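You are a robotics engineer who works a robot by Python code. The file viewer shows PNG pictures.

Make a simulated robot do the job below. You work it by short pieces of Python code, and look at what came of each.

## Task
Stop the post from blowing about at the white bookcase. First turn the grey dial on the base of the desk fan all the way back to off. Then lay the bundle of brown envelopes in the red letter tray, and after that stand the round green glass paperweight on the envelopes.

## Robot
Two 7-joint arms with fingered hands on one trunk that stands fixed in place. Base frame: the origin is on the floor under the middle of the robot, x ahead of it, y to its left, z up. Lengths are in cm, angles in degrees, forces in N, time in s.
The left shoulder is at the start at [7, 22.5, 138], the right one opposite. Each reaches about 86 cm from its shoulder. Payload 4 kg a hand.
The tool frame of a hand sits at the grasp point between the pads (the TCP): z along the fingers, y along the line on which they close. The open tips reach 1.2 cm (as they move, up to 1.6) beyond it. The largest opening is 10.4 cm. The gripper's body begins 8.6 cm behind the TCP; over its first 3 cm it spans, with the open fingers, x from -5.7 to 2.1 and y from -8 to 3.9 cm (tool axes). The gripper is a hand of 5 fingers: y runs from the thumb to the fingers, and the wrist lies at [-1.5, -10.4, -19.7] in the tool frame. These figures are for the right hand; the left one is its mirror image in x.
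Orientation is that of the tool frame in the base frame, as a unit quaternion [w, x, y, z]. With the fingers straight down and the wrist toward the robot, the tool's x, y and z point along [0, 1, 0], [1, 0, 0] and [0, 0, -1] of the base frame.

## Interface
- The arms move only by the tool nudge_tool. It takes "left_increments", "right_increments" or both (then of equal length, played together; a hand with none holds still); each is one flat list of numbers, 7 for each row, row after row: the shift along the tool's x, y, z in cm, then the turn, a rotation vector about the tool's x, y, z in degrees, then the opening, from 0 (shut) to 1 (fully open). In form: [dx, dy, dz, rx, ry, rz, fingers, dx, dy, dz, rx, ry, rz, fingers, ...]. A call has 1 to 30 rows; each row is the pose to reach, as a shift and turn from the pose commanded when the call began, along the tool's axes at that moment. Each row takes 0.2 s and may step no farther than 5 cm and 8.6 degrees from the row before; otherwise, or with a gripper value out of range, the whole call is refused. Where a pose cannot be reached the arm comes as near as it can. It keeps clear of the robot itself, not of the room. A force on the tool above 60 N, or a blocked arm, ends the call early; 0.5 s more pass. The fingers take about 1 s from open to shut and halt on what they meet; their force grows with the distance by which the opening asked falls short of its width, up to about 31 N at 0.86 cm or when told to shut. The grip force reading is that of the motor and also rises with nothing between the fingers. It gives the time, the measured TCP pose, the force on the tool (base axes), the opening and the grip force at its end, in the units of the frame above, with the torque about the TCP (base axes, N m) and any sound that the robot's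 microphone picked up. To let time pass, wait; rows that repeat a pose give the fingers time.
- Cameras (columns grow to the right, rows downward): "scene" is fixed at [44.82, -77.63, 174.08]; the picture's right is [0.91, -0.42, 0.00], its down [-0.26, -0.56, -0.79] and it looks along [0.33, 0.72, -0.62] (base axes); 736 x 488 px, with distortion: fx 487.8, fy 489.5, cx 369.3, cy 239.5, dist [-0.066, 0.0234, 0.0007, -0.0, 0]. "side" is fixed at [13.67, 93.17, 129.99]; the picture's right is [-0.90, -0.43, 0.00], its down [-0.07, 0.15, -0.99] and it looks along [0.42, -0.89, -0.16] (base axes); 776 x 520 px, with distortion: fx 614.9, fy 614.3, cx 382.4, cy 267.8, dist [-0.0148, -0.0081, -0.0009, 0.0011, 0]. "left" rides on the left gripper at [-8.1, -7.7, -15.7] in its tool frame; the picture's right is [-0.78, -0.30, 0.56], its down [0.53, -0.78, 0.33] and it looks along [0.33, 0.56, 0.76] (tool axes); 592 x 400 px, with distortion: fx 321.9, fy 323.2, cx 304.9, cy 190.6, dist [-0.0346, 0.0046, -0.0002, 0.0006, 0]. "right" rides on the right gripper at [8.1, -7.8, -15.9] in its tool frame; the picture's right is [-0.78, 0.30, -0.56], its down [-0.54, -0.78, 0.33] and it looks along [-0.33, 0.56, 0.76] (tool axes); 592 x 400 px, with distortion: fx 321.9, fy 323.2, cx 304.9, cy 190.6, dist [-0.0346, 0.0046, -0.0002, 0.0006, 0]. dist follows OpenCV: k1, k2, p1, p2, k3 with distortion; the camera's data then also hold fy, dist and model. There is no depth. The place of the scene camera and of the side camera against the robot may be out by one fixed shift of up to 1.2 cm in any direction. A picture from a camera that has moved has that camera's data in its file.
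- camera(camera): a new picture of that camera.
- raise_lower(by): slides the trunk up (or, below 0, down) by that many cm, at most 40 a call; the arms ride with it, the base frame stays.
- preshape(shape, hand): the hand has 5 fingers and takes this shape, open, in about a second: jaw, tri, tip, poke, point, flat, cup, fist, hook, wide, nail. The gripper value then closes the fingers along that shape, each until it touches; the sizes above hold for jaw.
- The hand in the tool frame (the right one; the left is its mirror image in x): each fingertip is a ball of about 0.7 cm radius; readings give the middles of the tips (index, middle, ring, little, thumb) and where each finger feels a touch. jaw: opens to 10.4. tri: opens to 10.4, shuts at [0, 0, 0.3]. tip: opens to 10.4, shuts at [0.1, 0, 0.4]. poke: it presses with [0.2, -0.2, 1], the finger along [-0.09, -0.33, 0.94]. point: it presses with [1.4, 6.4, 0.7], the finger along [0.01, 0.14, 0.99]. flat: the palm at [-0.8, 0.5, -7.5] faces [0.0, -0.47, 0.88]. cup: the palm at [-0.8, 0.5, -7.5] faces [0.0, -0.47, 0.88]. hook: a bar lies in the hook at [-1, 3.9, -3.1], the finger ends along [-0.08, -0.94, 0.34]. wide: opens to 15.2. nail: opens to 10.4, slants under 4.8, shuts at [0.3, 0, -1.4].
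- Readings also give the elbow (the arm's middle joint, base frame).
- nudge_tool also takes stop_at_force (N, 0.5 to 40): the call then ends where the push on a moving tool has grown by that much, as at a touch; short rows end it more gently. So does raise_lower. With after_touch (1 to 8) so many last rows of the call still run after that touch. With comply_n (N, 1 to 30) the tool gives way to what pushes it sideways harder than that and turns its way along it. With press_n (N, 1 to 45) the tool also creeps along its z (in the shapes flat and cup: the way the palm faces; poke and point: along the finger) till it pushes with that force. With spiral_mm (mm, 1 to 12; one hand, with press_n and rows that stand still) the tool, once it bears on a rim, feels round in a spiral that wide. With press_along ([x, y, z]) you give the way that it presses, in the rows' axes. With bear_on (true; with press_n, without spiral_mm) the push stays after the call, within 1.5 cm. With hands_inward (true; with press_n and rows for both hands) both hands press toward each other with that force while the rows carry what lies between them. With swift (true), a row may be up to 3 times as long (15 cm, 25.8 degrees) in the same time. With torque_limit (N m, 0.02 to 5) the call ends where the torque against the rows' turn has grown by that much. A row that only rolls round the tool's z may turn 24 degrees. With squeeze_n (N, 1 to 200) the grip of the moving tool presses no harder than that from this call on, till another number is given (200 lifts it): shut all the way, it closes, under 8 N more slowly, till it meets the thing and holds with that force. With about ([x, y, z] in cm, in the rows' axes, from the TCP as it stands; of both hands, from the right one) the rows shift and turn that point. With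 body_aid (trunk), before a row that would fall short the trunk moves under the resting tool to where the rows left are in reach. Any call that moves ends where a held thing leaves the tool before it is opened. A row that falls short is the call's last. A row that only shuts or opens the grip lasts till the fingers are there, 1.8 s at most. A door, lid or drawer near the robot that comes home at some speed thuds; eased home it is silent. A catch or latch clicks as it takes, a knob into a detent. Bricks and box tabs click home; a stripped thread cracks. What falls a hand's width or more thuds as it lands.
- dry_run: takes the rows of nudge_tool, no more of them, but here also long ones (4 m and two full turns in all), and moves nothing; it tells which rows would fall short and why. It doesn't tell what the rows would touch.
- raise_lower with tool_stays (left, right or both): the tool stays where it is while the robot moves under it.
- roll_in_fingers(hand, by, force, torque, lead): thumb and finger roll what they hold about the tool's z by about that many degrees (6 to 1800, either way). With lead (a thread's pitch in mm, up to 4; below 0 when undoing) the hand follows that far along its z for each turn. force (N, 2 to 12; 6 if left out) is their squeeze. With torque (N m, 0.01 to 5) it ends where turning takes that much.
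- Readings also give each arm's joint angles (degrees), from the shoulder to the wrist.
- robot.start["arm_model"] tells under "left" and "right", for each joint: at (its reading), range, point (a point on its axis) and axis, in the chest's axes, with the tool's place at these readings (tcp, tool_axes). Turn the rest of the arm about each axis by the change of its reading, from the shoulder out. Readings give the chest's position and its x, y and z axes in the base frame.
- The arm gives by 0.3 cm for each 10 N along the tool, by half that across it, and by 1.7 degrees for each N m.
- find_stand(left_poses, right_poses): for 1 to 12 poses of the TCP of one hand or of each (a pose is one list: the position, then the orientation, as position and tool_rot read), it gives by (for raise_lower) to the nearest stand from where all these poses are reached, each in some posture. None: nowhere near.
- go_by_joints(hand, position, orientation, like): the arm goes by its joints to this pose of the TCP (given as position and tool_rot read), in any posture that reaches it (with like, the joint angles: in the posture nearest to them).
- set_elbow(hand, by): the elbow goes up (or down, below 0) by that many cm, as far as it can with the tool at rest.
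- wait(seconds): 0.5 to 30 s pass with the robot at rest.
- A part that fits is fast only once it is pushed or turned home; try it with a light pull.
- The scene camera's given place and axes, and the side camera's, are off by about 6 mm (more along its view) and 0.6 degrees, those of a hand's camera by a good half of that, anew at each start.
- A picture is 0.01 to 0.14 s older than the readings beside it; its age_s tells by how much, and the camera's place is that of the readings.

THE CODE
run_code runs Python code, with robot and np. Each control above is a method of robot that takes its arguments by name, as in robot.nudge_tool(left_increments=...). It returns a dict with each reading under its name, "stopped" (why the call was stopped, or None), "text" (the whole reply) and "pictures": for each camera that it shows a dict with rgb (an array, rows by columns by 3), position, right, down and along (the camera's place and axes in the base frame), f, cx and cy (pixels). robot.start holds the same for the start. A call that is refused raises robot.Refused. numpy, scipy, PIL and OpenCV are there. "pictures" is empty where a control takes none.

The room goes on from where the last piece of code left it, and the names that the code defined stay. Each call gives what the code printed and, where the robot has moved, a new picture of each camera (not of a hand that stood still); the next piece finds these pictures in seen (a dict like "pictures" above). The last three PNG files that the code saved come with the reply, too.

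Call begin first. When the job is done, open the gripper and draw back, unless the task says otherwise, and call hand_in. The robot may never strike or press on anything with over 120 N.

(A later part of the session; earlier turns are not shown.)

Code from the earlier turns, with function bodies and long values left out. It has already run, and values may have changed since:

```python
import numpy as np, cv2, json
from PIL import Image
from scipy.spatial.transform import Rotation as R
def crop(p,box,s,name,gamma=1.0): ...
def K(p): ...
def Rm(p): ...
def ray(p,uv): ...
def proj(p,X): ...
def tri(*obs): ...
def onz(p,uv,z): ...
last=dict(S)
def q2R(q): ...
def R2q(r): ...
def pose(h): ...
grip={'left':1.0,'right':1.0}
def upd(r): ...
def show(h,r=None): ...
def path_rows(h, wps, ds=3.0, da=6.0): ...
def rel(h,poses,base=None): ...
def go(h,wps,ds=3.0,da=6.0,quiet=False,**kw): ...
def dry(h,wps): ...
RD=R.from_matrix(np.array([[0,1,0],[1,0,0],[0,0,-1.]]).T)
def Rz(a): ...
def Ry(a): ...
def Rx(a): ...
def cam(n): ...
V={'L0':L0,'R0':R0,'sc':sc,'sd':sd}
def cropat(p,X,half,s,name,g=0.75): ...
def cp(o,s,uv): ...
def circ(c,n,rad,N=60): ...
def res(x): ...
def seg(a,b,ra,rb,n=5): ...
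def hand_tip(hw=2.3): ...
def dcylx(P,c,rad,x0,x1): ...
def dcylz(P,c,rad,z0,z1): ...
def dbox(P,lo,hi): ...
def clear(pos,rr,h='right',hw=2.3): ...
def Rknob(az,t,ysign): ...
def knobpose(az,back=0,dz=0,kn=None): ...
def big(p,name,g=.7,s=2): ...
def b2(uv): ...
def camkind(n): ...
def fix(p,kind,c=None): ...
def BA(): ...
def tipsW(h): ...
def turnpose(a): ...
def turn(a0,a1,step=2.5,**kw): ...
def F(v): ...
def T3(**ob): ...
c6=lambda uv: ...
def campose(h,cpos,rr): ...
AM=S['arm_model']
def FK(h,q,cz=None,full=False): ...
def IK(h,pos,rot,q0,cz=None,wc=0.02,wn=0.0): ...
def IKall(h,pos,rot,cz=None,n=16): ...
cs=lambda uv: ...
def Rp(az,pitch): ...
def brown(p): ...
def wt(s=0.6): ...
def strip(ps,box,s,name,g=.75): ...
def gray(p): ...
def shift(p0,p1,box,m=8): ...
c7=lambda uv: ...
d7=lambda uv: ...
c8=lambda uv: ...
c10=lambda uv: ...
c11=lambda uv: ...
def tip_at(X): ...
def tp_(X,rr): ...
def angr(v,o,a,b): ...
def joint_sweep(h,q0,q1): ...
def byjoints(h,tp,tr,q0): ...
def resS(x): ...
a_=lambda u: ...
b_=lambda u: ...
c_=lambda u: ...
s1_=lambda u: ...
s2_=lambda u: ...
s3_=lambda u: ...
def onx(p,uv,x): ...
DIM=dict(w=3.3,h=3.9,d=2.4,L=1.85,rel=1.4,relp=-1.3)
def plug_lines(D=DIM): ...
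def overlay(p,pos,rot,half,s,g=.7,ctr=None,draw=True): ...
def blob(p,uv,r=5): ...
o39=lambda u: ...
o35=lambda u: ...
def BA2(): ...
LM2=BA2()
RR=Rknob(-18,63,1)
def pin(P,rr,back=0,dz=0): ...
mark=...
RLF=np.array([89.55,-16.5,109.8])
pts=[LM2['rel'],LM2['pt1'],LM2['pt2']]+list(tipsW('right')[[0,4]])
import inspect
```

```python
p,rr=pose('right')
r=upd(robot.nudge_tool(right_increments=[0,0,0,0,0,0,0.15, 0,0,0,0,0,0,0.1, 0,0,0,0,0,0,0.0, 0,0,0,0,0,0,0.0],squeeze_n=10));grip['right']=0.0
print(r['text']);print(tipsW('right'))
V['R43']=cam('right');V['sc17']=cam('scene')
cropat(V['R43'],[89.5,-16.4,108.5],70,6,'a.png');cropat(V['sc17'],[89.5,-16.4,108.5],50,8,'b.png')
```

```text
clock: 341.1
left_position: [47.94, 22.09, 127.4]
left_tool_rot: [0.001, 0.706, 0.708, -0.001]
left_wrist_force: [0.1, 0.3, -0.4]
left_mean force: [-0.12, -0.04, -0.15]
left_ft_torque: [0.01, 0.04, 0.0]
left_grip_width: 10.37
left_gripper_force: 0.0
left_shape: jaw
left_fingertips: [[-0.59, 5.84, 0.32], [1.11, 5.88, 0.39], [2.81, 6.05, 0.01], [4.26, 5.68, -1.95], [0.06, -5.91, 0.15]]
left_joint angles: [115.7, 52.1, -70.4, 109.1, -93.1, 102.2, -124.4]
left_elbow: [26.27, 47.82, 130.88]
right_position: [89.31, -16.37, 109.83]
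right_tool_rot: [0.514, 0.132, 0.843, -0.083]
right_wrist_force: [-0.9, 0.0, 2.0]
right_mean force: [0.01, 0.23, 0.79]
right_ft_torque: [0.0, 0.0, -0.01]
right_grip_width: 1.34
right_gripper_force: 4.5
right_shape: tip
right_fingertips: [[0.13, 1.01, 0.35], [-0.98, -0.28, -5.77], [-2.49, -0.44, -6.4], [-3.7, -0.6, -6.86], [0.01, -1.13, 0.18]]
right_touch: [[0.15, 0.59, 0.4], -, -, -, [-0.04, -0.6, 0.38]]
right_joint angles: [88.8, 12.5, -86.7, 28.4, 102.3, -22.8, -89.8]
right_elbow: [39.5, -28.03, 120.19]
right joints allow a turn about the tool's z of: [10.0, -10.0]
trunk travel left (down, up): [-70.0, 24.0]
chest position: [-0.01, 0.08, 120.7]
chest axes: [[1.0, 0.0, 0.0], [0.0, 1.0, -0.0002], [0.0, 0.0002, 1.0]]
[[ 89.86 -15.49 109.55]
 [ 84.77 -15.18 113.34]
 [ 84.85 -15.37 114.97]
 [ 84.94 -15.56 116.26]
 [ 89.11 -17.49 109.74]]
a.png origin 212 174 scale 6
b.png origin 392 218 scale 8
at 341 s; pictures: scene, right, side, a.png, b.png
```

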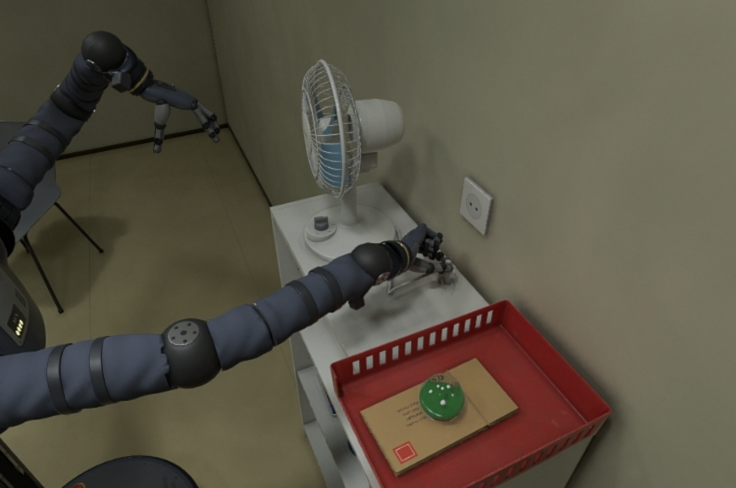

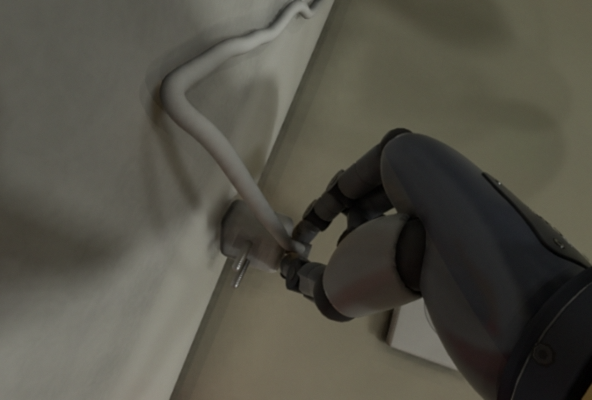

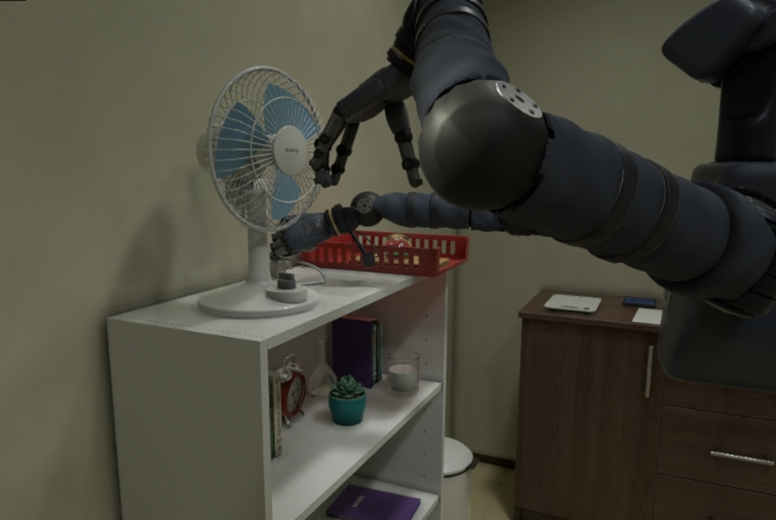

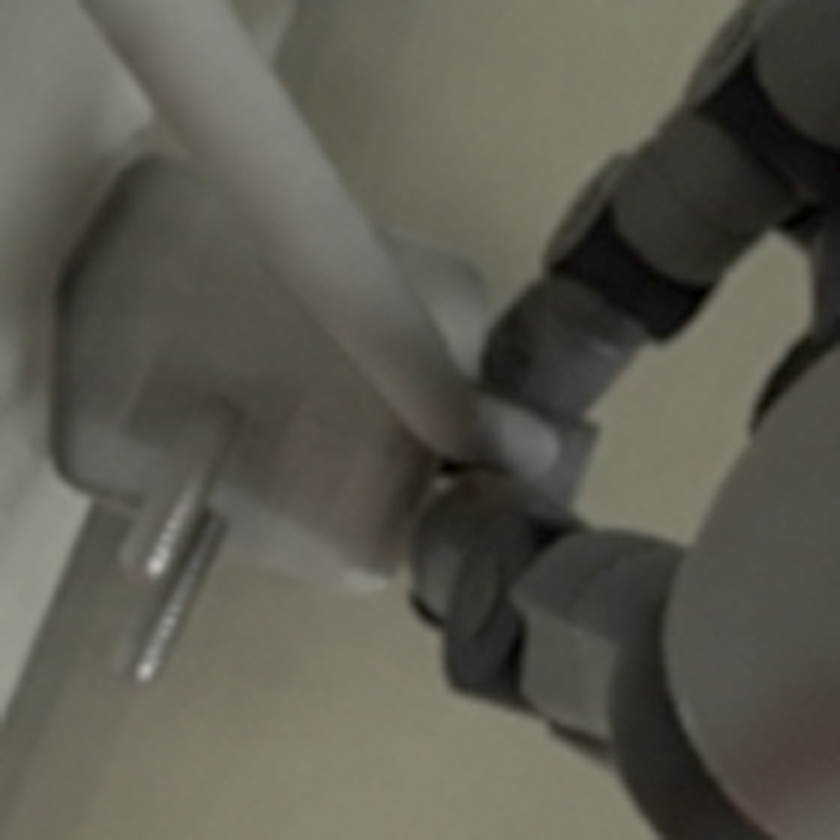

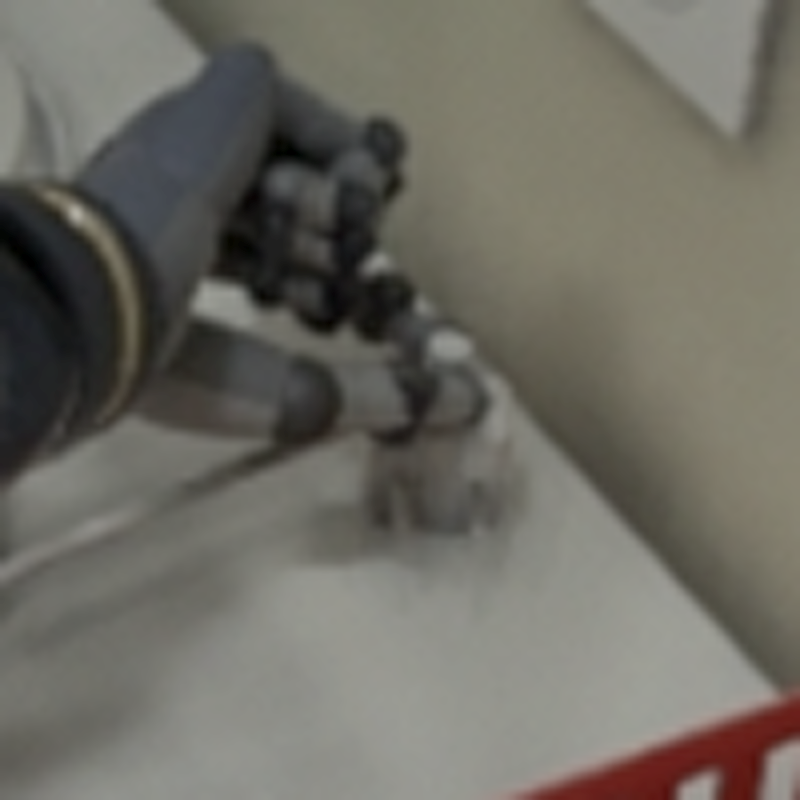

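```python
w=wt(0.6);print(w['right_grip_width'],w['right_gripper_force'],w['right_touch'])
p,rr=pose('right')
r=go('right',[(p+[0,0,1.5],rr,0.0)],ds=0.5,squeeze_n=10)
w=wt(0.5);print(w['right_grip_width'],w['right_gripper_force'],w['right_touch'])
V['R44']=cam('right');V['sc18']=cam('scene')
cropat(V['R44'],[89.5,-16.4,110],70,6,'a.png');cropat(V['sc18'],[89.5,-16.4,109.5],50,8,'b.png')
```

```text
wait t 341.7 R [0.18, 0.08, 1.91] [-0.01, -0.05, 0.0] L [-0.12, 0.28, -0.26] []
1.24 7.9 [[0.19, 0.64, 0.41], None, None, None, [-0.01, -0.6, 0.46]]
right t 342.8 pos [ 89.25 -16.37 111.25] F [-0.9, -0.4, -0.8] T [0.04, 0.0, -0.01] w 0.93 gf 8.9 stop None
    right_touch: [[0.07, 0.53, 0.36], -, -, -, [-0.14, -0.71, 0.54]]
   err [ 0.05 -0.04 -0.21] 0.1 J [90.0, 12.3, -86.2, 27.9, 102.0, -24.2, -89.6] elbow [39.98, -27.77, 120.76]
  wait t 343.3 R [-0.17, 0.21, -1.16] [-0.02, -0.02, 0.05] L [-0.05, -0.1, 0.03] []
0.75 10.0 [[0.07, 0.45, 0.39], None, None, None, [-0.13, -0.66, 0.45]]
a.png origin 215 172 scale 6
b.png origin 392 215 scale 8
at 343 s; pictures: scene, right, side, a.png, b.png
```

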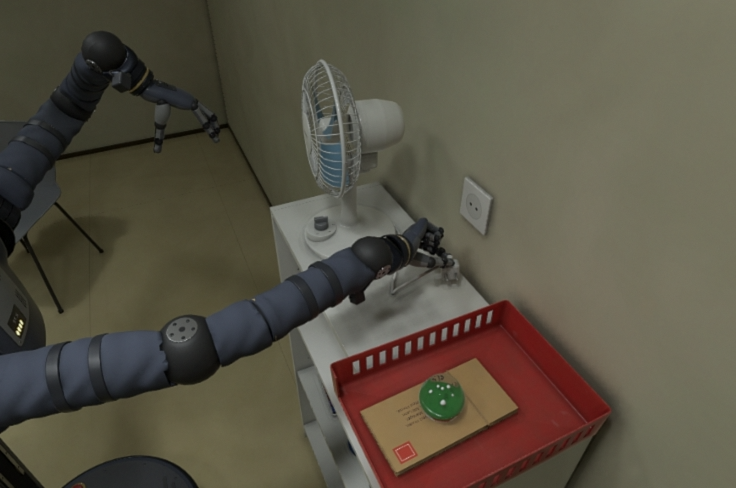

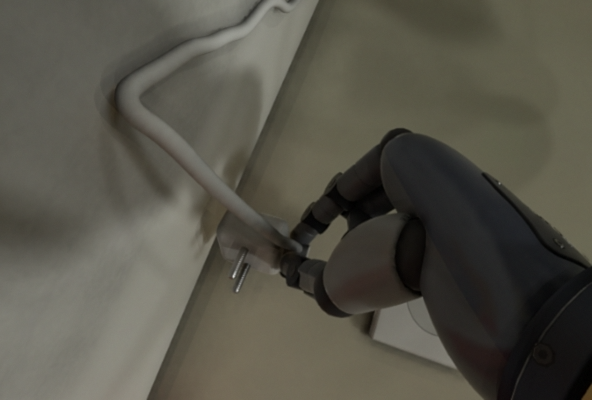

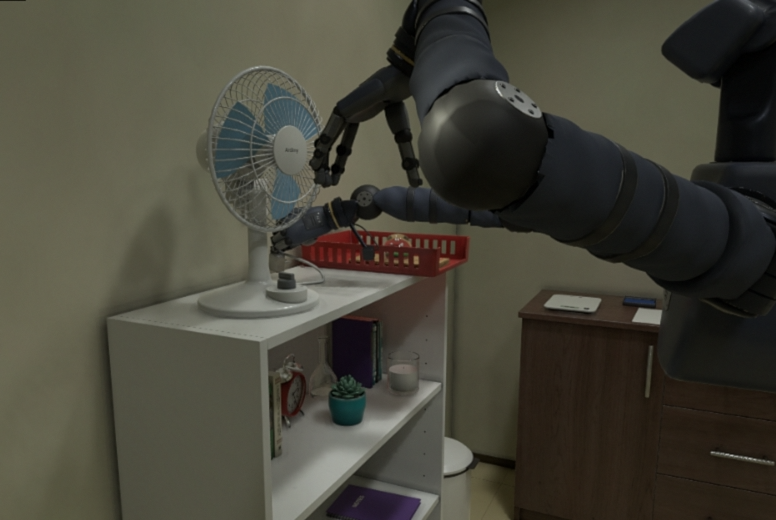

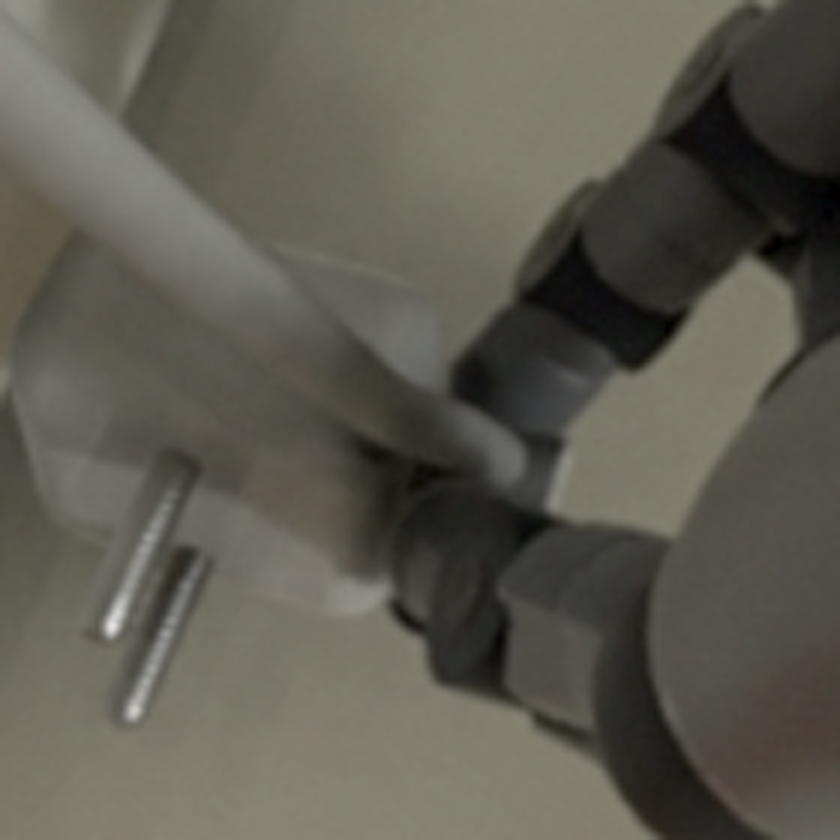

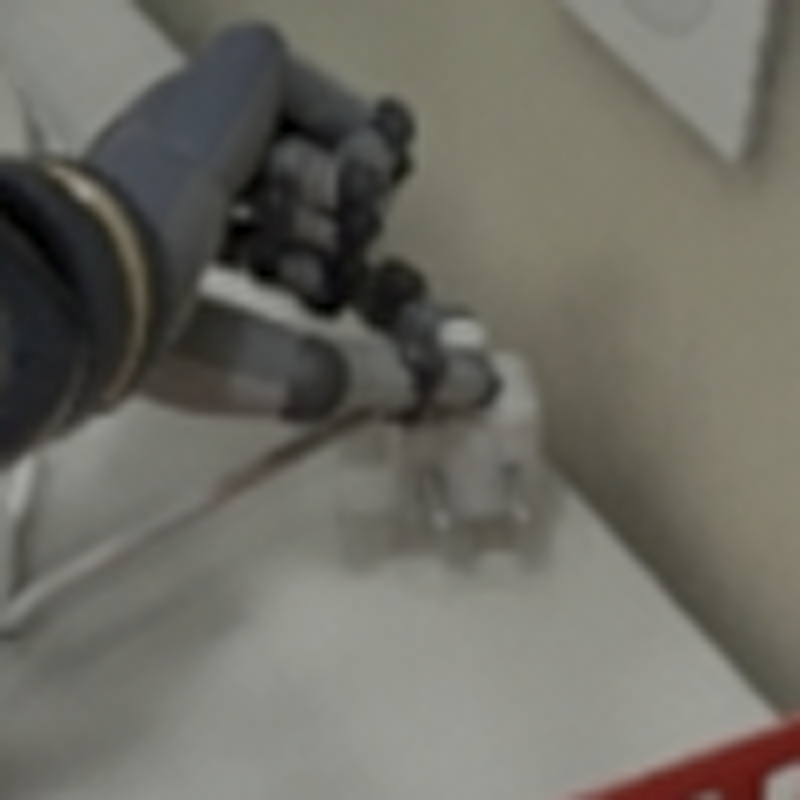

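```python
p,rr=pose('right')
wp=[(np.array([85,-19.0,111.6]),rr,0.0),(np.array([80,-21.0,111.8]),rr,0.0)]
d=dry('right',wp)
if 'every row' in d['text']:
    r=go('right',wp,ds=0.7,squeeze_n=10)
    w=wt(0.5);print(w['right_grip_width'],w['right_gripper_force'],w['right_touch'])
    V['R45']=cam('right');V['sc19']=cam('scene')
    c=pose('right')[0]
    cropat(V['R45'],c-[0,0,1.5],70,6,'a.png');cropat(V['sc19'],c-[0,0,2],70,6,'b.png')
```

```text
every row is in reach
right fingertips at the last pose, as now bent (base frame): [[80.6, -20.3, 111.5], [75.3, -19.8, 115.2], [75.5, -20.0, 117.0], [75.6, -20.1, 118.3], [79.9, -22.0, 111.7]]
right t 347.0 pos [ 80.05 -21.17 111.88] F [-0.2, 0.6, -0.6] T [0.02, -0.02, 0.03] w 0.86 gf 10.3 stop None
    right_touch: [[0.06, 0.48, 0.36], -, -, -, [-0.14, -0.59, 0.49]]
   err [ 0.05 -0.17  0.08] 0.3 J [99.9, 37.8, -104.7, 72.8, 66.6, -19.1, -36.9] elbow [33.93, -41.22, 125.11]
  wait t 347.5 R [0.28, -0.04, -0.61] [-0.01, -0.02, -0.01] L [-0.27, -0.2, -0.01] []
0.86 10.0 [[0.09, 0.47, 0.49], None, None, None, [-0.11, -0.59, 0.45]]
a.png origin 208 170 scale 6
b.png origin 343 222 scale 6
at 347 s; pictures: scene, right, side, a.png, b.png
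```

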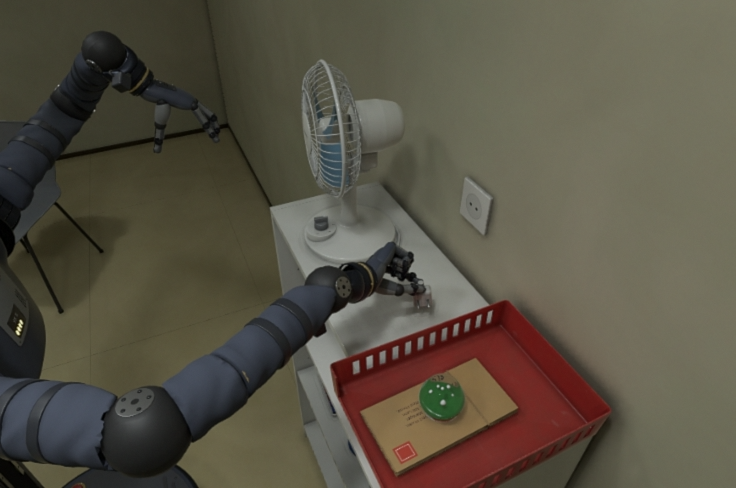

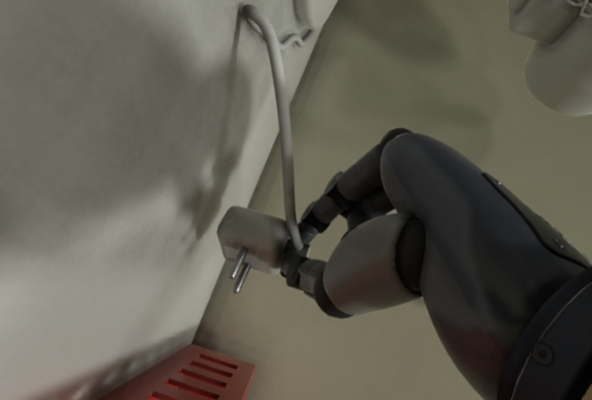

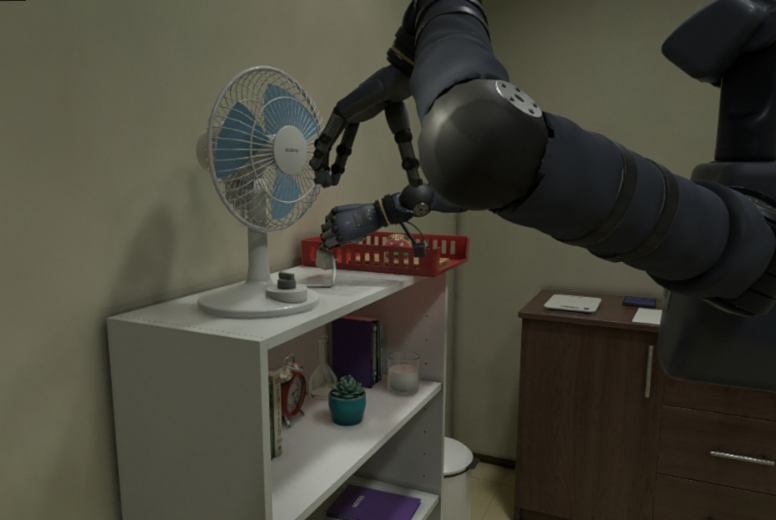

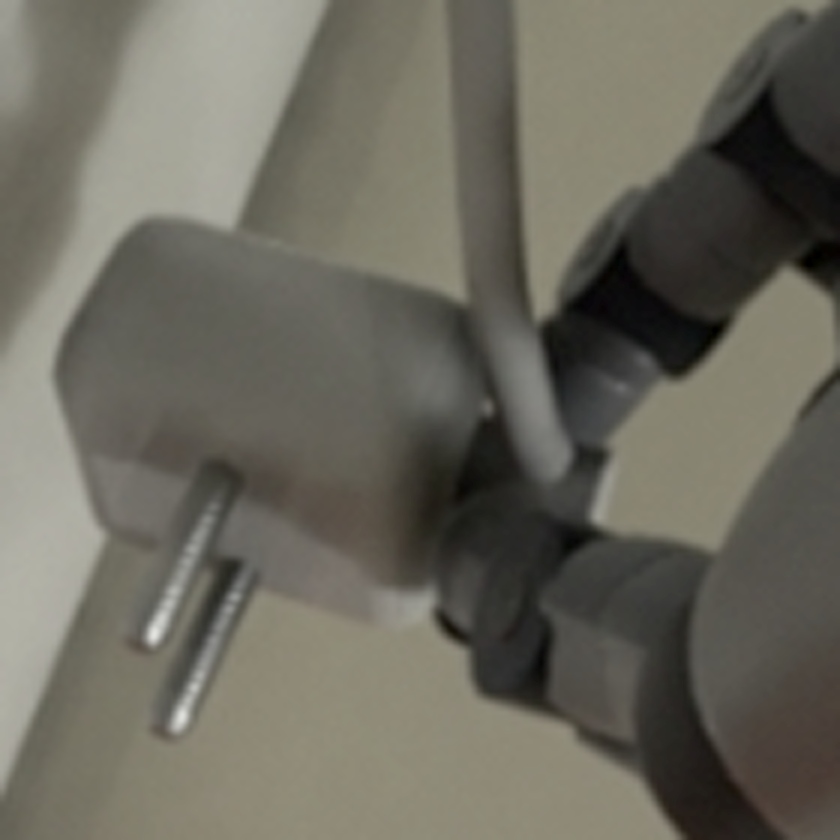

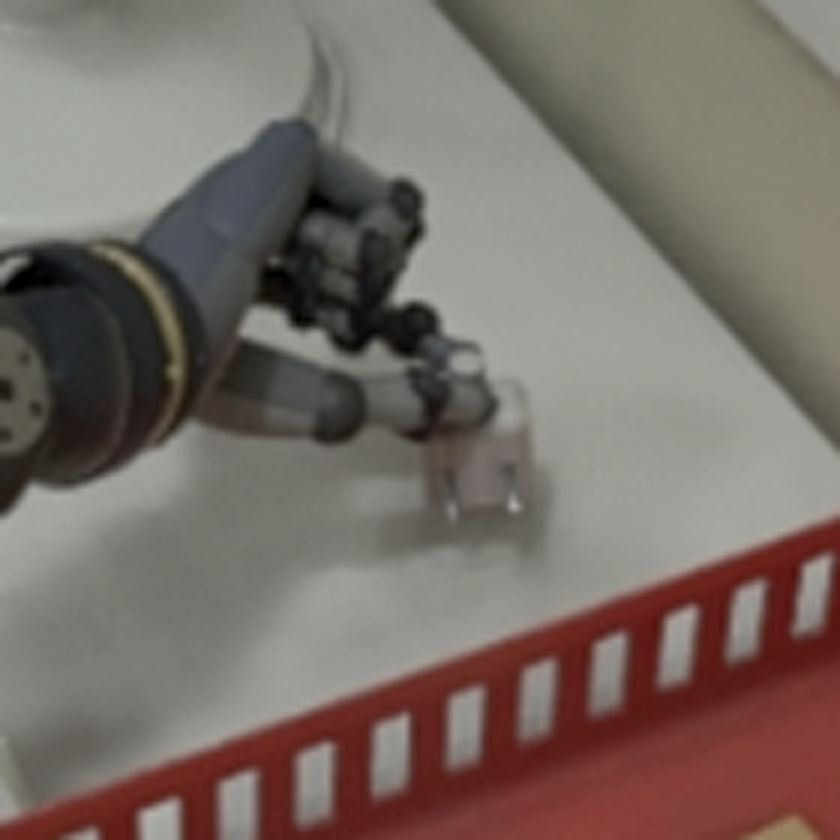

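```python
print(AM['right']['range']);print(AM['left']['range'])
for Y in (-16,-23):
  for az in (0,15,30):
    print('handshake Y',Y,'az',az); IKall('right',[65.8,Y,107.2],Rknob(az,88,-1),n=10)
print('top-down yaw')
for az in (-30,0,30,60,90,110):
    print('az',az); IKall('right',[68,-18,110],Rp(az,0),n=8)
```

```text
[[-66.0, 170.0], [-23.0, 147.0], [-147.0, 147.0], [2.0, 144.0], [-164.0, 164.0], [-115.0, 115.0], [-172.0, 172.0]]
[[-66.0, 170.0], [-23.0, 147.0], [-147.0, 147.0], [2.0, 144.0], [-164.0, 164.0], [-115.0, 115.0], [-172.0, 172.0]]
handshake Y -16 az 0
   [  98.   16. -127.   98.   21. -109. -143.] 0.01 margin 6 elbow [ 39. -30. 124.]
   [ 26.  -1. -30.  98. -65. -75. 146.] 0.0 margin 22 elbow [ 23. -21.  92.]
   [ 28.   1. -32.  98. 117.  78. -33.] 0.0 margin 24 elbow [ 24. -22.  92.]
handshake Y -16 az 15
   [  95.   29. -122.  107.    2.  -98. -151.] 0.0 margin 17 elbow [ 37. -37. 122.]
   [ 22.   6. -27. 107. 130.  62. -41.] 0.0 margin 29 elbow [ 21. -25.  91.]
   [ 20.   2. -23. 107. -51. -59. 136.] 0.0 margin 25 elbow [ 20. -23.  90.]
   [ 109.   17. -142.  107. -163.   95.   48.] 0.0 margin 1 elbow [ 38. -31. 130.]
handshake Y -16 az 30
   [ 17.   6. -15. 111. -28. -45. 120.] 0.0 margin 29 elbow [ 19. -25.  90.]
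   [ 24.  23. -31. 111. 150.  54. -38.] 0.0 margin 14 elbow [ 21. -34.  93.]
   [ 30.  29. -39. 111. -29. -59. 151.] 0.0 margin 21 elbow [ 23. -38.  96.]
handshake Y -23 az 0
   [ 22.   2. -19. 104. -61. -67. 141.] 0.0 margin 25 elbow [ 21. -23.  91.]
   [ 23.   5. -22. 104. 121.  70. -37.] 0.0 margin 28 elbow [ 22. -25.  91.]
   [  97.   28. -126.  104.   12. -106. -146.] 0.0 margin 9 elbow [ 37. -37. 123.]
   [ 108.   20. -141.  104. -155.  102.   47.] 0.0 margin 6 elbow [ 37. -32. 129.]
handshake Y -23 az 15
   [ 17.   4. -11. 110. -42. -51. 128.] 0.0 margin 27 elbow [ 19. -25.  90.]
   [ 34.  35. -45. 110. 147.  74. -20.] 0.0 margin 17 elbow [ 24. -40.  98.]
   [ 24.  23. -28. 110. -38. -65. 147.] 0.01 margin 25 elbow [ 21. -34.  93.]
handshake Y -23 az 30
   [  91.   52. -119.  112.  -18.  -70. -154.] 0.0 margin 18 elbow [ 29. -47. 120.]
   [ 15.  10.  -5. 112. -13. -41. 110.] 0.0 margin 32 elbow [ 17. -28.  90.]
   [ 39.  49. -52. 112. 156.  57. -11.] 0.0 margin 8 elbow [ 22. -46. 104.]
top-down yaw
az -30
   [ 109.   27. -105.   77. -109.   81.  -99.] 0.0 margin 34 elbow [ 36. -36. 130.]
   [ 97.  28. -85.  77.  58. -92.  76.] 0.0 margin 23 elbow [ 37. -36. 124.]
   [  77.   20.  -51.   77.   30. -106.   61.] 0.03 margin 9 elbow [ 38. -32. 115.]
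az 0
   [ 68.  19. -31.  80.  30. -99.  26.] 0.01 margin 16 elbow [ 37. -32. 110.]
   [ 93.  35. -78.  80.  64. -77.  46.] 0.0 margin 38 elbow [ 35. -40. 122.]
   [ 105.   35.  -97.   80. -106.   68. -130.] 0.0 margin 42 elbow [ 34. -40. 128.]
   [-65. 147.  67.  80.  84. -59.  51.] 0.01 margin 0 elbow [ 33. -39. 132.]
   [ 65. -22.  23.  80. 151.  99. 162.] 0.0 margin 1 elbow [ 36. -11. 109.]
az 30
   [  99.   38.  -89.   74.  -90.   62. -172.] 0.13 margin 0 elbow [ 34. -41. 125.]
   [ 97.  38. -85.  74.  88. -64.   7.] 0.0 margin 51 elbow [ 34. -41. 124.]
   [ 127.   26. -142.   74.  -42.   36.  172.] 0.01 margin 0 elbow [ 32. -36. 138.]
   [ 74. -23.  41.  74. 155. 103. 129.] 0.0 margin 0 elbow [ 37. -11. 113.]
   [-62. 146.  58.  74. 115. -45.   3.] 0.01 margin 1 elbow [ 33. -39. 133.]
az 60
   [103.  33. -98.  57. -58.  65. 140.] 0.0 margin 32 elbow [ 35. -39. 127.]
   [115. -17. 127.  57.  91.  82.  85.] 0.0 margin 6 elbow [ 36. -14. 133.]
   [ 90.  32. -71.  57. 101. -76. -35.] 0.0 margin 39 elbow [ 36. -38. 121.]
   [104. -22. 101.  57. 113.  94.  88.] 0.02 margin 1 elbow [ 37. -12. 128.]
az 90
   [ 95.  16. -73.  24. 112. -95. -78.] 0.0 margin 20 elbow [ 39. -30. 124.]
   [103.  -5. 114.  24. 100. 102.  78.] 0.0 margin 13 elbow [ 39. -21. 127.]
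az 110
at 347 s; pictures: none, as the robot has not moved
```

```python
a=lambda uv:cp((208,170),6,uv); b=lambda uv:cp((343,222),6,uv)
for n,(u,v) in dict(tipA=((150,640),(452,515)),baseA=((222,470),(450,472)),tipB=((175,728),(515,505)),baseB=((243,570),(510,468)),reltop=((605,490),(465,357))).items():
    print(n,T3(R45=a(u),sc19=b(v)))
print(pose('right')[0])
# how near may the hands come?
pR,rR=pose('right');pL,rL=pose('left')
tR=np.array([60,-15,122.]);rr=Rknob(10,90,1)
for dz in (6,3,1.2):
    d=robot.dry_run(right_increments=rel('right',[(np.array([70,-20,122.]),rR,0.0),(tR,rr,0.0),(tR,rr,0.0)]),left_increments=rel('left',[(np.array([52,5,136.]),rL,0.3),(tR+[0,0,10],RD,0.3),(tR+[0,0,dz],RD,0.3)]))
    print(dz,d['text'][:600])
```

```text
tipA (array([ 78.54, -24.07, 108.98]), [0.01, 0.01])
baseA (array([ 79.42, -22.4 , 108.89]), [0.03, 0.03])
tipB (array([ 80.33, -24.8 , 109.26]), [0.04, 0.04])
baseB (array([ 81.06, -23.22, 109.18]), [0.01, 0.01])
reltop (array([ 80.33, -21.24, 112.42]), [0.02, 0.02])
[ 80.07 -21.15 111.86]
6 left hand would fall short: row 2 (row 2: the arm would meet the robot's body; short by 2.2 cm and 0.0 degrees; another posture of the arm reaches the last pose; with body_aid the robot looks for a place from which the rows are in reach)
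left fingertips at the last pose, as now bent (base frame): [[65.7, -15.7, 127.7], [65.8, -14.0, 127.6], [65.9, -12.3, 128.0], [65.6, -10.8, 129.9], [54.0, -15.1, 127.8]]
right fingertips at the last pose, as now bent (base frame): [[60.1, -14.0, 121.8], [54.2, -16.2, 122.7], [53.6, -16.4, 124.4], [53.2, -16.6, 125.6], [60.3, -15.8, 121.9]]
3 left hand would fall short: row 2, 3 (row 2: the arm would meet the robot's body; short by 2.2 cm and 0.0 degrees; another posture of the arm reaches the last pose; with body_aid the robot looks for a place from which the rows are in reach)
left fingertips at the last pose, as now bent (base frame): [[65.7, -15.7, 124.7], [65.8, -14.0, 124.6], [65.9, -12.3, 125.0], [65.6, -10.8, 126.9], [54.0, -15.1, 124.8]]
right fingertips at the last pose, as now bent (base frame): [[60.1, -14.0, 121.8], [54.2, -16.2, 122.7], [53.6, -16.4, 124.4], [53.2, -16.6, 125.6], [60.3, -15.8, 121.9]]
1.2 left hand would fall short: row 2 (row 2: the arm would meet the robot's body; short by 2.2 cm and 0.0 degrees; another posture of the arm reaches the last pose; with body_aid the robot looks for a place from which the rows are in reach)
left fingertips at the last pose, as now bent (base frame): [[65.7, -15.7, 122.9], [65.8, -14.0, 122.8], [65.9, -12.3, 123.2], [65.6, -10.8, 125.1], [54.0, -15.1, 123.0]]
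right fingertips at the last pose, as now bent (base frame): [[60.1, -14.0, 121.8], [54.2, -16.2, 122.7], [53.6, -16.4, 124.4], [53.2, -16.6, 125.6], [60.3, -15.8, 121.9]]
at 347 s; pictures: scene, side
```

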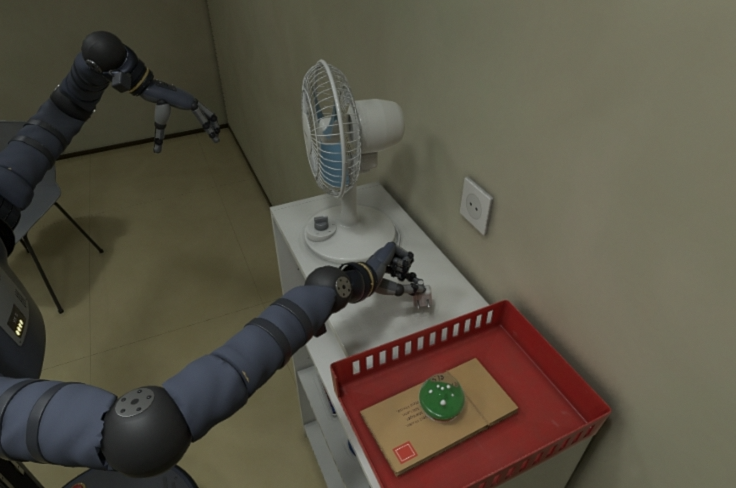

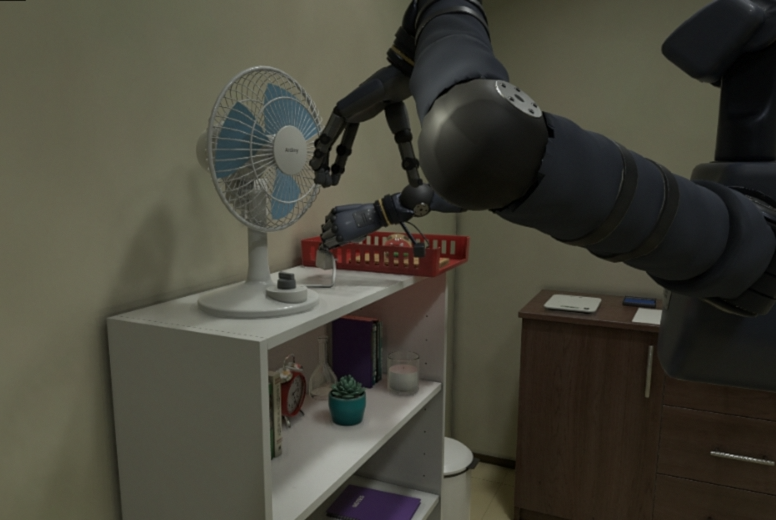

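```python
def frame(p,s):
    p=np.array(p,float);p/=np.linalg.norm(p);s=np.array(s,float);s-=p*(s@p);s/=np.linalg.norm(s);return R.from_matrix(np.array([p,s,np.cross(p,s)]).T)
pR,rR=pose('right')
O=np.array([80.24,-22.81,109.04]);RP=frame([-.443,-.895,.0],[.89,-.42,.165])
G1=(RP.inv().apply(pR-O),RP.inv()*rR)   # tool pose in plug frame
print(G1[0].round(2),G1[1].as_matrix().round(2))
def G2f(t,sig):
    z=np.array([0,np.sin(np.radians(t)),np.cos(np.radians(t))]);y=np.array([sig,0,0.]);r=R.from_matrix(np.array([np.cross(y,z),y,z]).T)
    return np.array([-1.2,0,-1.15])-.35*z,r
def G3f(st=0):
    r=R.from_rotvec([0,0,np.radians(st)])*R.from_matrix(np.array([[0,0,1.],[0,-1,0],[1,0,0]]).T)
    return np.array([-1.45,0,0.2])-r.apply([0,0,.35]),r
def W(G,O,RP): return O+RP.apply(G[0]),RP*G[1]
HS=np.array([[.1,1.1,.35,.8],[.5,2.6,-1.5,1],[1,3.6,-4,1.1],[1.3,2.6,-7.5,1.4],[0,-1.1,.2,.8],[.2,-2.6,-2.3,1.1],[.5,-4,-5.5,1.5],[.5,-5,-9,2],[-1,2,-4.8,1.3],[-2.6,2,-5.2,1.3],[-4.2,1.5,-5.8,1.3],[-1.5,-1,-9.5,3.5],[-1.5,-5,-13.5,3.8],[-1.5,-10.4,-19.7,4.5],[8.1,-7.8,-15.9,2.8]])
def sph(h,p,r):
    S=HS.copy()
    if h=='left': S[:,0]*=-1
    return p+r.apply(S[:,:3]),S[:,3]
def hh(pl,rl,pr,rr):
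    A,a=sph('left',pl,rl);B,b=sph('right',pr,rr);D=np.linalg.norm(A[:,None]-B[None],axis=2)-a[:,None]-b[None];i=np.unravel_index(D.argmin(),D.shape);return D.min(),i
def boxd(P,lo,hi): return np.linalg.norm(np.maximum(0,np.maximum(np.array(lo)-P,P-np.array(hi))),axis=1)
def env(P,rad):
    n=np.array([np.cos(np.radians(-13)),np.sin(np.radians(-13)),0]);d=P-[75.3,6.3,131.3];ax=d@n;ra=np.linalg.norm(d-np.outer(ax,n),axis=1)
    cage=np.hypot(np.maximum(0,np.abs(ax)-4.5),np.maximum(0,ra-13.5))
    o=np.array([cage,boxd(P,[63.85,-55,0],[94,25,104.85]),boxd(P,[58.9,-55.4,104],[92.6,-30.6,111.3]),np.linalg.norm(P-[72.3,-42.4,110.2],axis=1)-3.6,boxd(P,[68,-5,104],[89,16,111.5])])-rad
    return o.min(1)
for t in (-45,-30,-15,0,15,30,45):
    for sig in (1,-1):
        a=G2f(t,sig);print(t,sig,'vs G1',np.round(hh(*a,*G1)[0],1),hh(*a,*G1)[1],'vs G3',np.round(hh(*a,*G3f())[0],1),hh(*a,*G3f())[1])
```

```text
[-1.41 -0.41  2.93] [[ 0.07 -0.99 -0.13]
 [-0.59 -0.14  0.79]
 [-0.8   0.02 -0.6 ]]
-45 1 vs G1 2.3 (np.int64(0), np.int64(4)) vs G3 0.3 (np.int64(4), np.int64(4))
-45 -1 vs G1 2.3 (np.int64(0), np.int64(0)) vs G3 0.4 (np.int64(0), np.int64(4))
-30 1 vs G1 2.3 (np.int64(0), np.int64(4)) vs G3 0.3 (np.int64(4), np.int64(4))
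-30 -1 vs G1 2.3 (np.int64(0), np.int64(0)) vs G3 0.4 (np.int64(0), np.int64(4))
-15 1 vs G1 2.3 (np.int64(0), np.int64(4)) vs G3 0.4 (np.int64(4), np.int64(4))
-15 -1 vs G1 2.3 (np.int64(0), np.int64(0)) vs G3 0.4 (np.int64(0), np.int64(4))
0 1 vs G1 2.3 (np.int64(0), np.int64(4)) vs G3 0.4 (np.int64(4), np.int64(4))
0 -1 vs G1 2.2 (np.int64(0), np.int64(0)) vs G3 0.3 (np.int64(0), np.int64(4))
15 1 vs G1 2.4 (np.int64(0), np.int64(4)) vs G3 0.4 (np.int64(4), np.int64(4))
15 -1 vs G1 2.2 (np.int64(0), np.int64(0)) vs G3 0.3 (np.int64(0), np.int64(4))
30 1 vs G1 2.4 (np.int64(4), np.int64(0)) vs G3 0.4 (np.int64(4), np.int64(4))
30 -1 vs G1 2.2 (np.int64(0), np.int64(0)) vs G3 0.3 (np.int64(0), np.int64(4))
45 1 vs G1 2.3 (np.int64(4), np.int64(0)) vs G3 0.4 (np.int64(4), np.int64(4))
45 -1 vs G1 2.2 (np.int64(0), np.int64(0)) vs G3 0.3 (np.int64(0), np.int64(4))
at 347 s; pictures: none, as the robot has not moved
```

```python
import time
print(FK('left',last['left_joint angles'],None,True)[2].round(1))
def wristOK(h,p,r,cz):
    w=p+r.apply([-1.5 if h=='right' else 1.5,-10.4,-19.7]);sh=FK(h,last[h+'_joint angles'],cz,True)[2][1]
    return np.linalg.norm(w-sh)
SH={h:FK(h,last[h+'_joint angles'],0,True)[2][1] for h in('left','right')}
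pts=FK('right',[90,10,-90,2,0,0,0],0,True)[2];print(SH,np.linalg.norm(pts[5]-pts[1]),pts.round(1))
```

```text
[[  7.   15.5 120.7]
 [  7.   22.5 120.7]
 [ 12.4  30.3 123.3]
 [ 26.3  47.4 130.7]
 [ 30.8  40.6 136.6]
 [ 37.4  23.6 147.2]
 [ 40.7  23.6 142.8]]
{'left': array([6.96988097e+00, 2.25100000e+01, 9.98980631e-03]), 'right': array([ 6.97025166e+00, -2.24900000e+01,  1.00468007e-02])} 64.05611563527368 [[  7.  -15.5   0. ]
 [  7.  -22.5   0. ]
 [ 16.7 -24.2   0. ]
 [ 39.8 -26.2   0. ]
 [ 49.4 -29.6   0. ]
 [ 70.2 -32.5   0. ]
 [ 75.7 -33.3   0. ]]
at 347 s; pictures: none, as the robot has not moved
```

```python
def wr(h,p,r): return p+r.apply([-1.5 if h=='right' else 1.5,-10.4,-19.7])
def cheap(h,p,r,cz):
    w=wr(h,p,r);sh=SH[h]+[0,0,cz];L=np.linalg.norm(w-sh)
    hd=r.apply([0,.47,.88]);ang=np.degrees(np.arccos(np.clip(hd@(w-sh)/L,-1,1)))
    P,rad=sph(h,p,r);fa=np.array([w+(sh-w)/L*k for k in (6,12,20)]);e=env(np.vstack([P,fa]),np.r_[rad,4.5,5,5.5]).min()
    return L,ang,e
t0=time.time();C=[];cz=128
rs=np.random.default_rng(1)
for i in range(40000):
    O_=np.array([rs.uniform(60,68),rs.uniform(-20,-9),rs.uniform(112,122)])
    RP_=R.from_rotvec(np.r_[rs.normal(0,.5,2),0])*Rz(rs.uniform(-180,180))*Rx(180)
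    t=rs.choice([-45,-30,-15,0,15,30,45]);sig=rs.choice([1,-1])
    pr,rr_=W(G1,O_,RP_);Lr,ar,er=cheap('right',pr,rr_,cz)
    if Lr>61 or ar>70 or er<2.5: continue
    pl,rl=W(G2f(t,sig),O_,RP_);Ll,al,el=cheap('left',pl,rl,cz)
    if Ll>61.5 or al>85 or el<2.5: continue
    C.append((O_,RP_,t,sig,Lr,ar,er,Ll,al,el))
print(len(C),time.time()-t0)
C.sort(key=lambda c:max(c[5],c[8]))
for c in C[:25]:
    M=c[1].as_matrix();print(c[0].round(),'p',M[:,0].round(2),'c',M[:,2].round(2),c[2:4],np.round(c[4:],0))
```

```text
150 12.768633604049683
[ 61. -19. 117.] p [-0.58  0.49 -0.65] c [-0.29 -0.87 -0.4 ] (np.int64(30), np.int64(-1)) [36. 41.  5. 52. 44.  6.]
[ 63. -18. 121.] p [-0.66  0.59 -0.46] c [-0.28 -0.76 -0.58] (np.int64(45), np.int64(-1)) [37. 34.  6. 52. 45.  6.]
[ 61. -17. 118.] p [-0.74  0.44 -0.52] c [-0.42 -0.89 -0.15] (np.int64(45), np.int64(-1)) [33. 12.  9. 51. 45.  4.]
[ 61. -15. 117.] p [-0.5   0.43 -0.76] c [-0.25 -0.9  -0.35] (np.int64(45), np.int64(-1)) [38. 46.  7. 47. 30.  5.]
[ 64. -18. 120.] p [-0.77  0.51 -0.4 ] c [-0.2  -0.77 -0.6 ] (np.int64(45), np.int64(-1)) [39. 40.  4. 54. 47.  6.]
[ 68. -20. 120.] p [-0.72  0.34 -0.6 ] c [-0.07 -0.9  -0.43] (np.int64(30), np.int64(-1)) [45. 47.  3. 55. 32.  3.]
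[ 67. -15. 115.] p [-0.79  0.53 -0.32] c [-0.23 -0.73 -0.64] (np.int64(45), np.int64(-1)) [43. 37.  3. 56. 48.  3.]
[ 63. -15. 115.] p [-0.53  0.59 -0.61] c [-0.2  -0.79 -0.58] (np.int64(45), np.int64(-1)) [42. 51.  5. 49. 29.  5.]
[ 63. -19. 121.] p [-0.83  0.45 -0.33] c [-0.23 -0.81 -0.54] (np.int64(30), np.int64(-1)) [39. 39.  6. 55. 52.  4.]
[ 64. -18. 121.] p [-0.28  0.83 -0.49] c [-0.35 -0.56 -0.75] (np.int64(45), np.int64(-1)) [40. 53.  5. 54. 47.  6.]
[ 66. -11. 115.] p [-0.53  0.67 -0.52] c [-0.14 -0.68 -0.72] (np.int64(45), np.int64(-1)) [46. 55.  4. 50. 32.  3.]
[ 62. -20. 118.] p [-0.81  0.54 -0.25] c [-0.35 -0.78 -0.52] (np.int64(45), np.int64(-1)) [37. 32.  3. 56. 55.  6.]
[ 62. -19. 116.] p [-0.58  0.8  -0.16] c [-0.2  -0.33 -0.92] (np.int64(45), np.int64(-1)) [42. 55.  3. 55. 54. 10.]
[ 62. -13. 117.] p [-0.36  0.89 -0.26] c [-0.39 -0.4  -0.83] (np.int64(45), np.int64(-1)) [40. 54.  8. 52. 56.  6.]
[ 65. -18. 117.] p [-0.98  0.07 -0.2 ] c [-0.04 -0.99 -0.16] (np.int64(0), np.int64(-1)) [45. 56.  7. 55. 45.  3.]
[ 60. -17. 114.] p [-0.67  0.7  -0.25] c [-0.31 -0.58 -0.75] (np.int64(30), np.int64(-1)) [38. 44.  4. 54. 56.  7.]
[ 62. -18. 118.] p [-0.94  0.17 -0.3 ] c [-0.03 -0.9  -0.43] (np.int64(15), np.int64(-1)) [42. 56.  5. 50. 39.  4.]
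[ 62. -16. 122.] p [-0.36  0.77 -0.53] c [-0.19 -0.61 -0.77] (np.int64(45), np.int64(-1)) [41. 56.  7. 50. 38.  7.]
[ 62. -17. 116.] p [-0.6   0.7  -0.39] c [-0.13 -0.56 -0.82] (np.int64(45), np.int64(-1)) [43. 57.  4. 51. 41.  9.]
[ 63. -19. 114.] p [-0.28  0.95 -0.15] c [-0.39 -0.26 -0.89] (np.int64(45), np.int64(-1)) [42. 57.  5. 57. 56.  9.]
[ 60. -11. 120.] p [-0.85  0.44 -0.29] c [ 0.04 -0.49 -0.87] (np.int64(15), np.int64(-1)) [42. 58.  7. 49. 56.  3.]
[ 60. -13. 120.] p [-0.97  0.2  -0.1 ] c [-0.15 -0.91 -0.39] (np.int64(30), np.int64(-1)) [39. 50. 10. 50. 58.  3.]
[ 62. -11. 116.] p [-0.9   0.28 -0.34] c [ 0.07 -0.68 -0.73] (np.int64(30), np.int64(-1)) [45. 59.  4. 48. 45.  3.]
[ 65. -10. 121.] p [-0.76  0.57 -0.31] c [ 0.07 -0.41 -0.91] (np.int64(45), np.int64(-1)) [47. 59.  6. 52. 54.  3.]
[ 62. -18. 117.] p [-0.52  0.78 -0.36] c [-0.14 -0.49 -0.86] (np.int64(30), np.int64(-1)) [43. 59.  4. 53. 49.  8.]
at 347 s; pictures: none, as the robot has not moved
```

```python
def search(GR,t,sig,cz,n=6000,seed=0):
    rs=np.random.default_rng(seed);GL=G2f(t,sig)
    def cost(x,ret=False):
        O_=x[:3];RP_=R.from_rotvec(x[3:])
        pr,rr_=W(GR,O_,RP_);Lr,ar,er=cheap('right',pr,rr_,cz);pl,rl=W(GL,O_,RP_);Ll,al,el=cheap('left',pl,rl,cz)
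        rel_=O_+RP_.apply([-1.3,0,3.4]);cl=np.linalg.norm(rel_-[88,3,106])
        c=(ar/60)**4+(al/60)**4+max(0,Lr-59)**2*.1+max(0,Ll-58)**2*.1+max(0,4-er)**2*.3+max(0,4-el)**2*.3+max(0,cl-32)**2*.3+max(0,46-Lr)**2*.02+max(0,RP_.apply([0,0,1])[2]+.3)**2*5
        return (Lr,ar,er,Ll,al,el,cl) if ret else c
    from scipy.optimize import minimize
    best=[]
    for i in range(6):
        x0=np.r_[65,-16,118,(R.from_rotvec(np.r_[rs.normal(0,.4,2),0])*Rz(i*60)*Rx(180)).as_rotvec()]
        s=minimize(cost,x0,method='Nelder-Mead',options=dict(maxfev=500,initial_simplex=np.vstack([x0,x0+np.diag([3,3,3,.4,.4,.4])])));best.append((s.fun,s.x))
    best.sort(key=lambda a:a[0]);f,x=best[0];M=R.from_rotvec(x[3:]).as_matrix()
    print(t,sig,round(f,2),x[:3].round(),'p',M[:,0].round(2),'c',M[:,2].round(2),np.round(cost(x,True)));return x
S1={};S2={}
for sig in (1,-1):
    for t in (-40,0,40):
        print('H1',end=' ');S1[t,sig]=search(G1,t,sig,126);print('H2',end=' ');S2[t,sig]=search(G3f(),t,sig,126)
```

```text
H1 -40 1 8.19 [ 58.   0. 116.] p [-0.63 -0.56 -0.54] c [ 0.77 -0.57 -0.3 ] [55. 87.  4. 47. 83.  4. 28.]
H2 -40 1 0.03 [ 59.  21. 115.] p [0.74 0.44 0.51] c [ 0.62 -0.73 -0.28] [46. 20.  7. 30. 20. 11. 32.]
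H1 0 1 3.84 [ 53.   4. 105.] p [-0.56 -0.42 -0.72] c [ 0.66 -0.74 -0.08] [48. 71.  4. 39. 68. 10. 32.]
H2 0 1 0.02 [ 65.  14. 120.] p [0.74 0.55 0.37] c [ 0.66 -0.67 -0.34] [46. 20.  5. 36. 20.  7. 26.]
H1 40 1 1.69 [56. 11. 96.] p [-0.57 -0.16 -0.81] c [ 0.37 -0.92 -0.08] [51. 57.  4. 41. 54.  7. 32.]
H2 40 1 0.15 [ 63.  12. 110.] p [0.86 0.5  0.09] c [ 0.32 -0.41 -0.85] [46. 32.  4. 37. 31.  4. 26.]
H1 -40 -1 1.51 [ 61.   1. 119.] p [-1.   -0.09  0.02] c [ 0.05 -0.72 -0.7 ] [45. 57.  4. 44. 55.  4. 28.]
H2 -40 -1 1.24 [59. 22. 99.] p [0.44 0.7  0.56] c [ 0.87 -0.48 -0.09] [56. 48.  4. 41. 53.  5. 32.]
H1 0 -1 0.77 [ 62.   1. 115.] p [-0.91 -0.1  -0.41] c [ 0.25 -0.9  -0.36] [45. 49.  4. 43. 45.  4. 26.]
H2 0 -1 1.19 [56.  6. 96.] p [0.51 0.83 0.22] c [ 0.85 -0.45 -0.28] [46. 54.  6. 41. 52.  8. 32.]
H1 40 -1 0.14 [ 60.  13. 109.] p [-0.85 -0.06 -0.52] c [ 0.23 -0.93 -0.28] [46. 31.  4. 36. 30.  6. 28.]
H2 40 -1 2.61 [ 62.   3. 119.] p [0.52 0.77 0.37] c [ 0.82 -0.32 -0.48] [46. 65.  7. 43. 63.  8. 26.]
at 347 s; pictures: none, as the robot has not moved
```

```python
from scipy.optimize import minimize
def search(GR,t,sig,cz,seed=0,cmax=-.3):
    rs=np.random.default_rng(seed);GL=G2f(t,sig)
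    def cost(x,ret=False):
        O_=x[:3];RP_=R.from_rotvec(x[3:])
        pr,rr_=W(GR,O_,RP_);Lr,ar,er=cheap('right',pr,rr_,cz);pl,rl=W(GL,O_,RP_);Ll,al,el=cheap('left',pl,rl,cz)
        rel_=O_+RP_.apply([-1.3,0,3.4]);cl=np.linalg.norm(rel_-[88,3,106])
        c=(ar/60)**4+(al/60)**4+max(0,Lr-59)**2*.1+max(0,Ll-58)**2*.1+max(0,4-er)**2*.3+max(0,4-el)**2*.3+max(0,cl-32)**2*.3+max(0,42-Lr)**2*.02+max(0,RP_.apply([0,0,1])[2]-cmax)**2*5+max(0,rel_[1]+11)**2+max(0,112-O_[2])**2
        return (Lr,ar,er,Ll,al,el,cl) if ret else c
    best=[]
    for i in range(6):
        x0=np.r_[65,-16,118,(R.from_rotvec(np.r_[rs.normal(0,.4,2),0])*Rz(i*60)*Rx(180)).as_rotvec()]
        s=minimize(cost,x0,method='Nelder-Mead',options=dict(maxfev=500,initial_simplex=np.vstack([x0,x0+np.diag([3,3,3,.4,.4,.4])])));best.append((s.fun,s.x))
    best.sort(key=lambda a:a[0]);f,x=best[0];M=R.from_rotvec(x[3:]).as_matrix()
    print(t,sig,round(f,2),x[:3].round(),'p',M[:,0].round(2),'c',M[:,2].round(2),np.round(cost(x,True)));return x
for sig in (1,-1):
    for t in (-40,0,40):
        print('H1',end=' ');S1[t,sig]=search(G1,t,sig,126);print('H2',end=' ');S2[t,sig]=search(G3f(),t,sig,126)
```

```text
H1 -40 1 8.38 [ 60.  -9. 122.] p [-0.7  -0.42 -0.57] c [ 0.67 -0.66 -0.34] [54. 89.  4. 53. 82.  4. 32.]
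H2 -40 1 0.05 [ 70. -18. 118.] p [ 0.83 -0.04  0.56] c [ 0.15 -0.94 -0.3 ] [42. 24.  4. 53. 22.  4. 32.]
H1 0 1 4.23 [ 59.  -8. 112.] p [-0.57 -0.25 -0.78] c [ 0.46 -0.89 -0.05] [47. 72.  4. 49. 70.  4. 31.]
H2 0 1 0.08 [ 70. -17. 117.] p [0.91 0.25 0.32] c [ 0.34 -0.91 -0.25] [41. 26.  4. 51. 18.  4. 31.]
H1 40 1 2.08 [ 65.  -8. 115.] p [-0.3   0.04 -0.95] c [ 0.04 -1.   -0.05] [46. 58.  6. 50. 58.  4. 28.]
H2 40 1 0.21 [ 69. -20. 114.] p [ 0.99 -0.    0.15] c [ 0.13 -0.47 -0.87] [41. 34.  4. 55. 34.  4. 32.]
H1 -40 -1 1.55 [ 60.  -8. 116.] p [-0.99  0.08  0.07] c [-0.1  -0.73 -0.67] [41. 57.  5. 47. 55.  4. 32.]
H2 -40 -1 2.02 [ 66.  -8. 119.] p [0.56 0.38 0.73] c [ 0.54 -0.84  0.02] [43. 49.  4. 52. 61.  4. 28.]
H1 0 -1 0.79 [ 61.  -8. 115.] p [-0.92  0.03 -0.4 ] c [ 0.11 -0.93 -0.34] [41. 50.  7. 46. 45.  4. 30.]
H2 0 -1 1.56 [ 64.  -8. 117.] p [0.64 0.69 0.34] c [ 0.76 -0.64 -0.13] [42. 55.  4. 48. 55.  7. 28.]
H1 40 -1 0.2 [ 64. -10. 112.] p [-0.79  0.23 -0.57] c [-0.08 -0.96 -0.28] [41. 37.  6. 47. 28.  4. 29.]
H2 40 -1 2.67 [ 63.  -8. 123.] p [0.65 0.65 0.39] c [ 0.76 -0.5  -0.41] [42. 64.  5. 49. 65.  6. 31.]
at 347 s; pictures: none, as the robot has not moved
```

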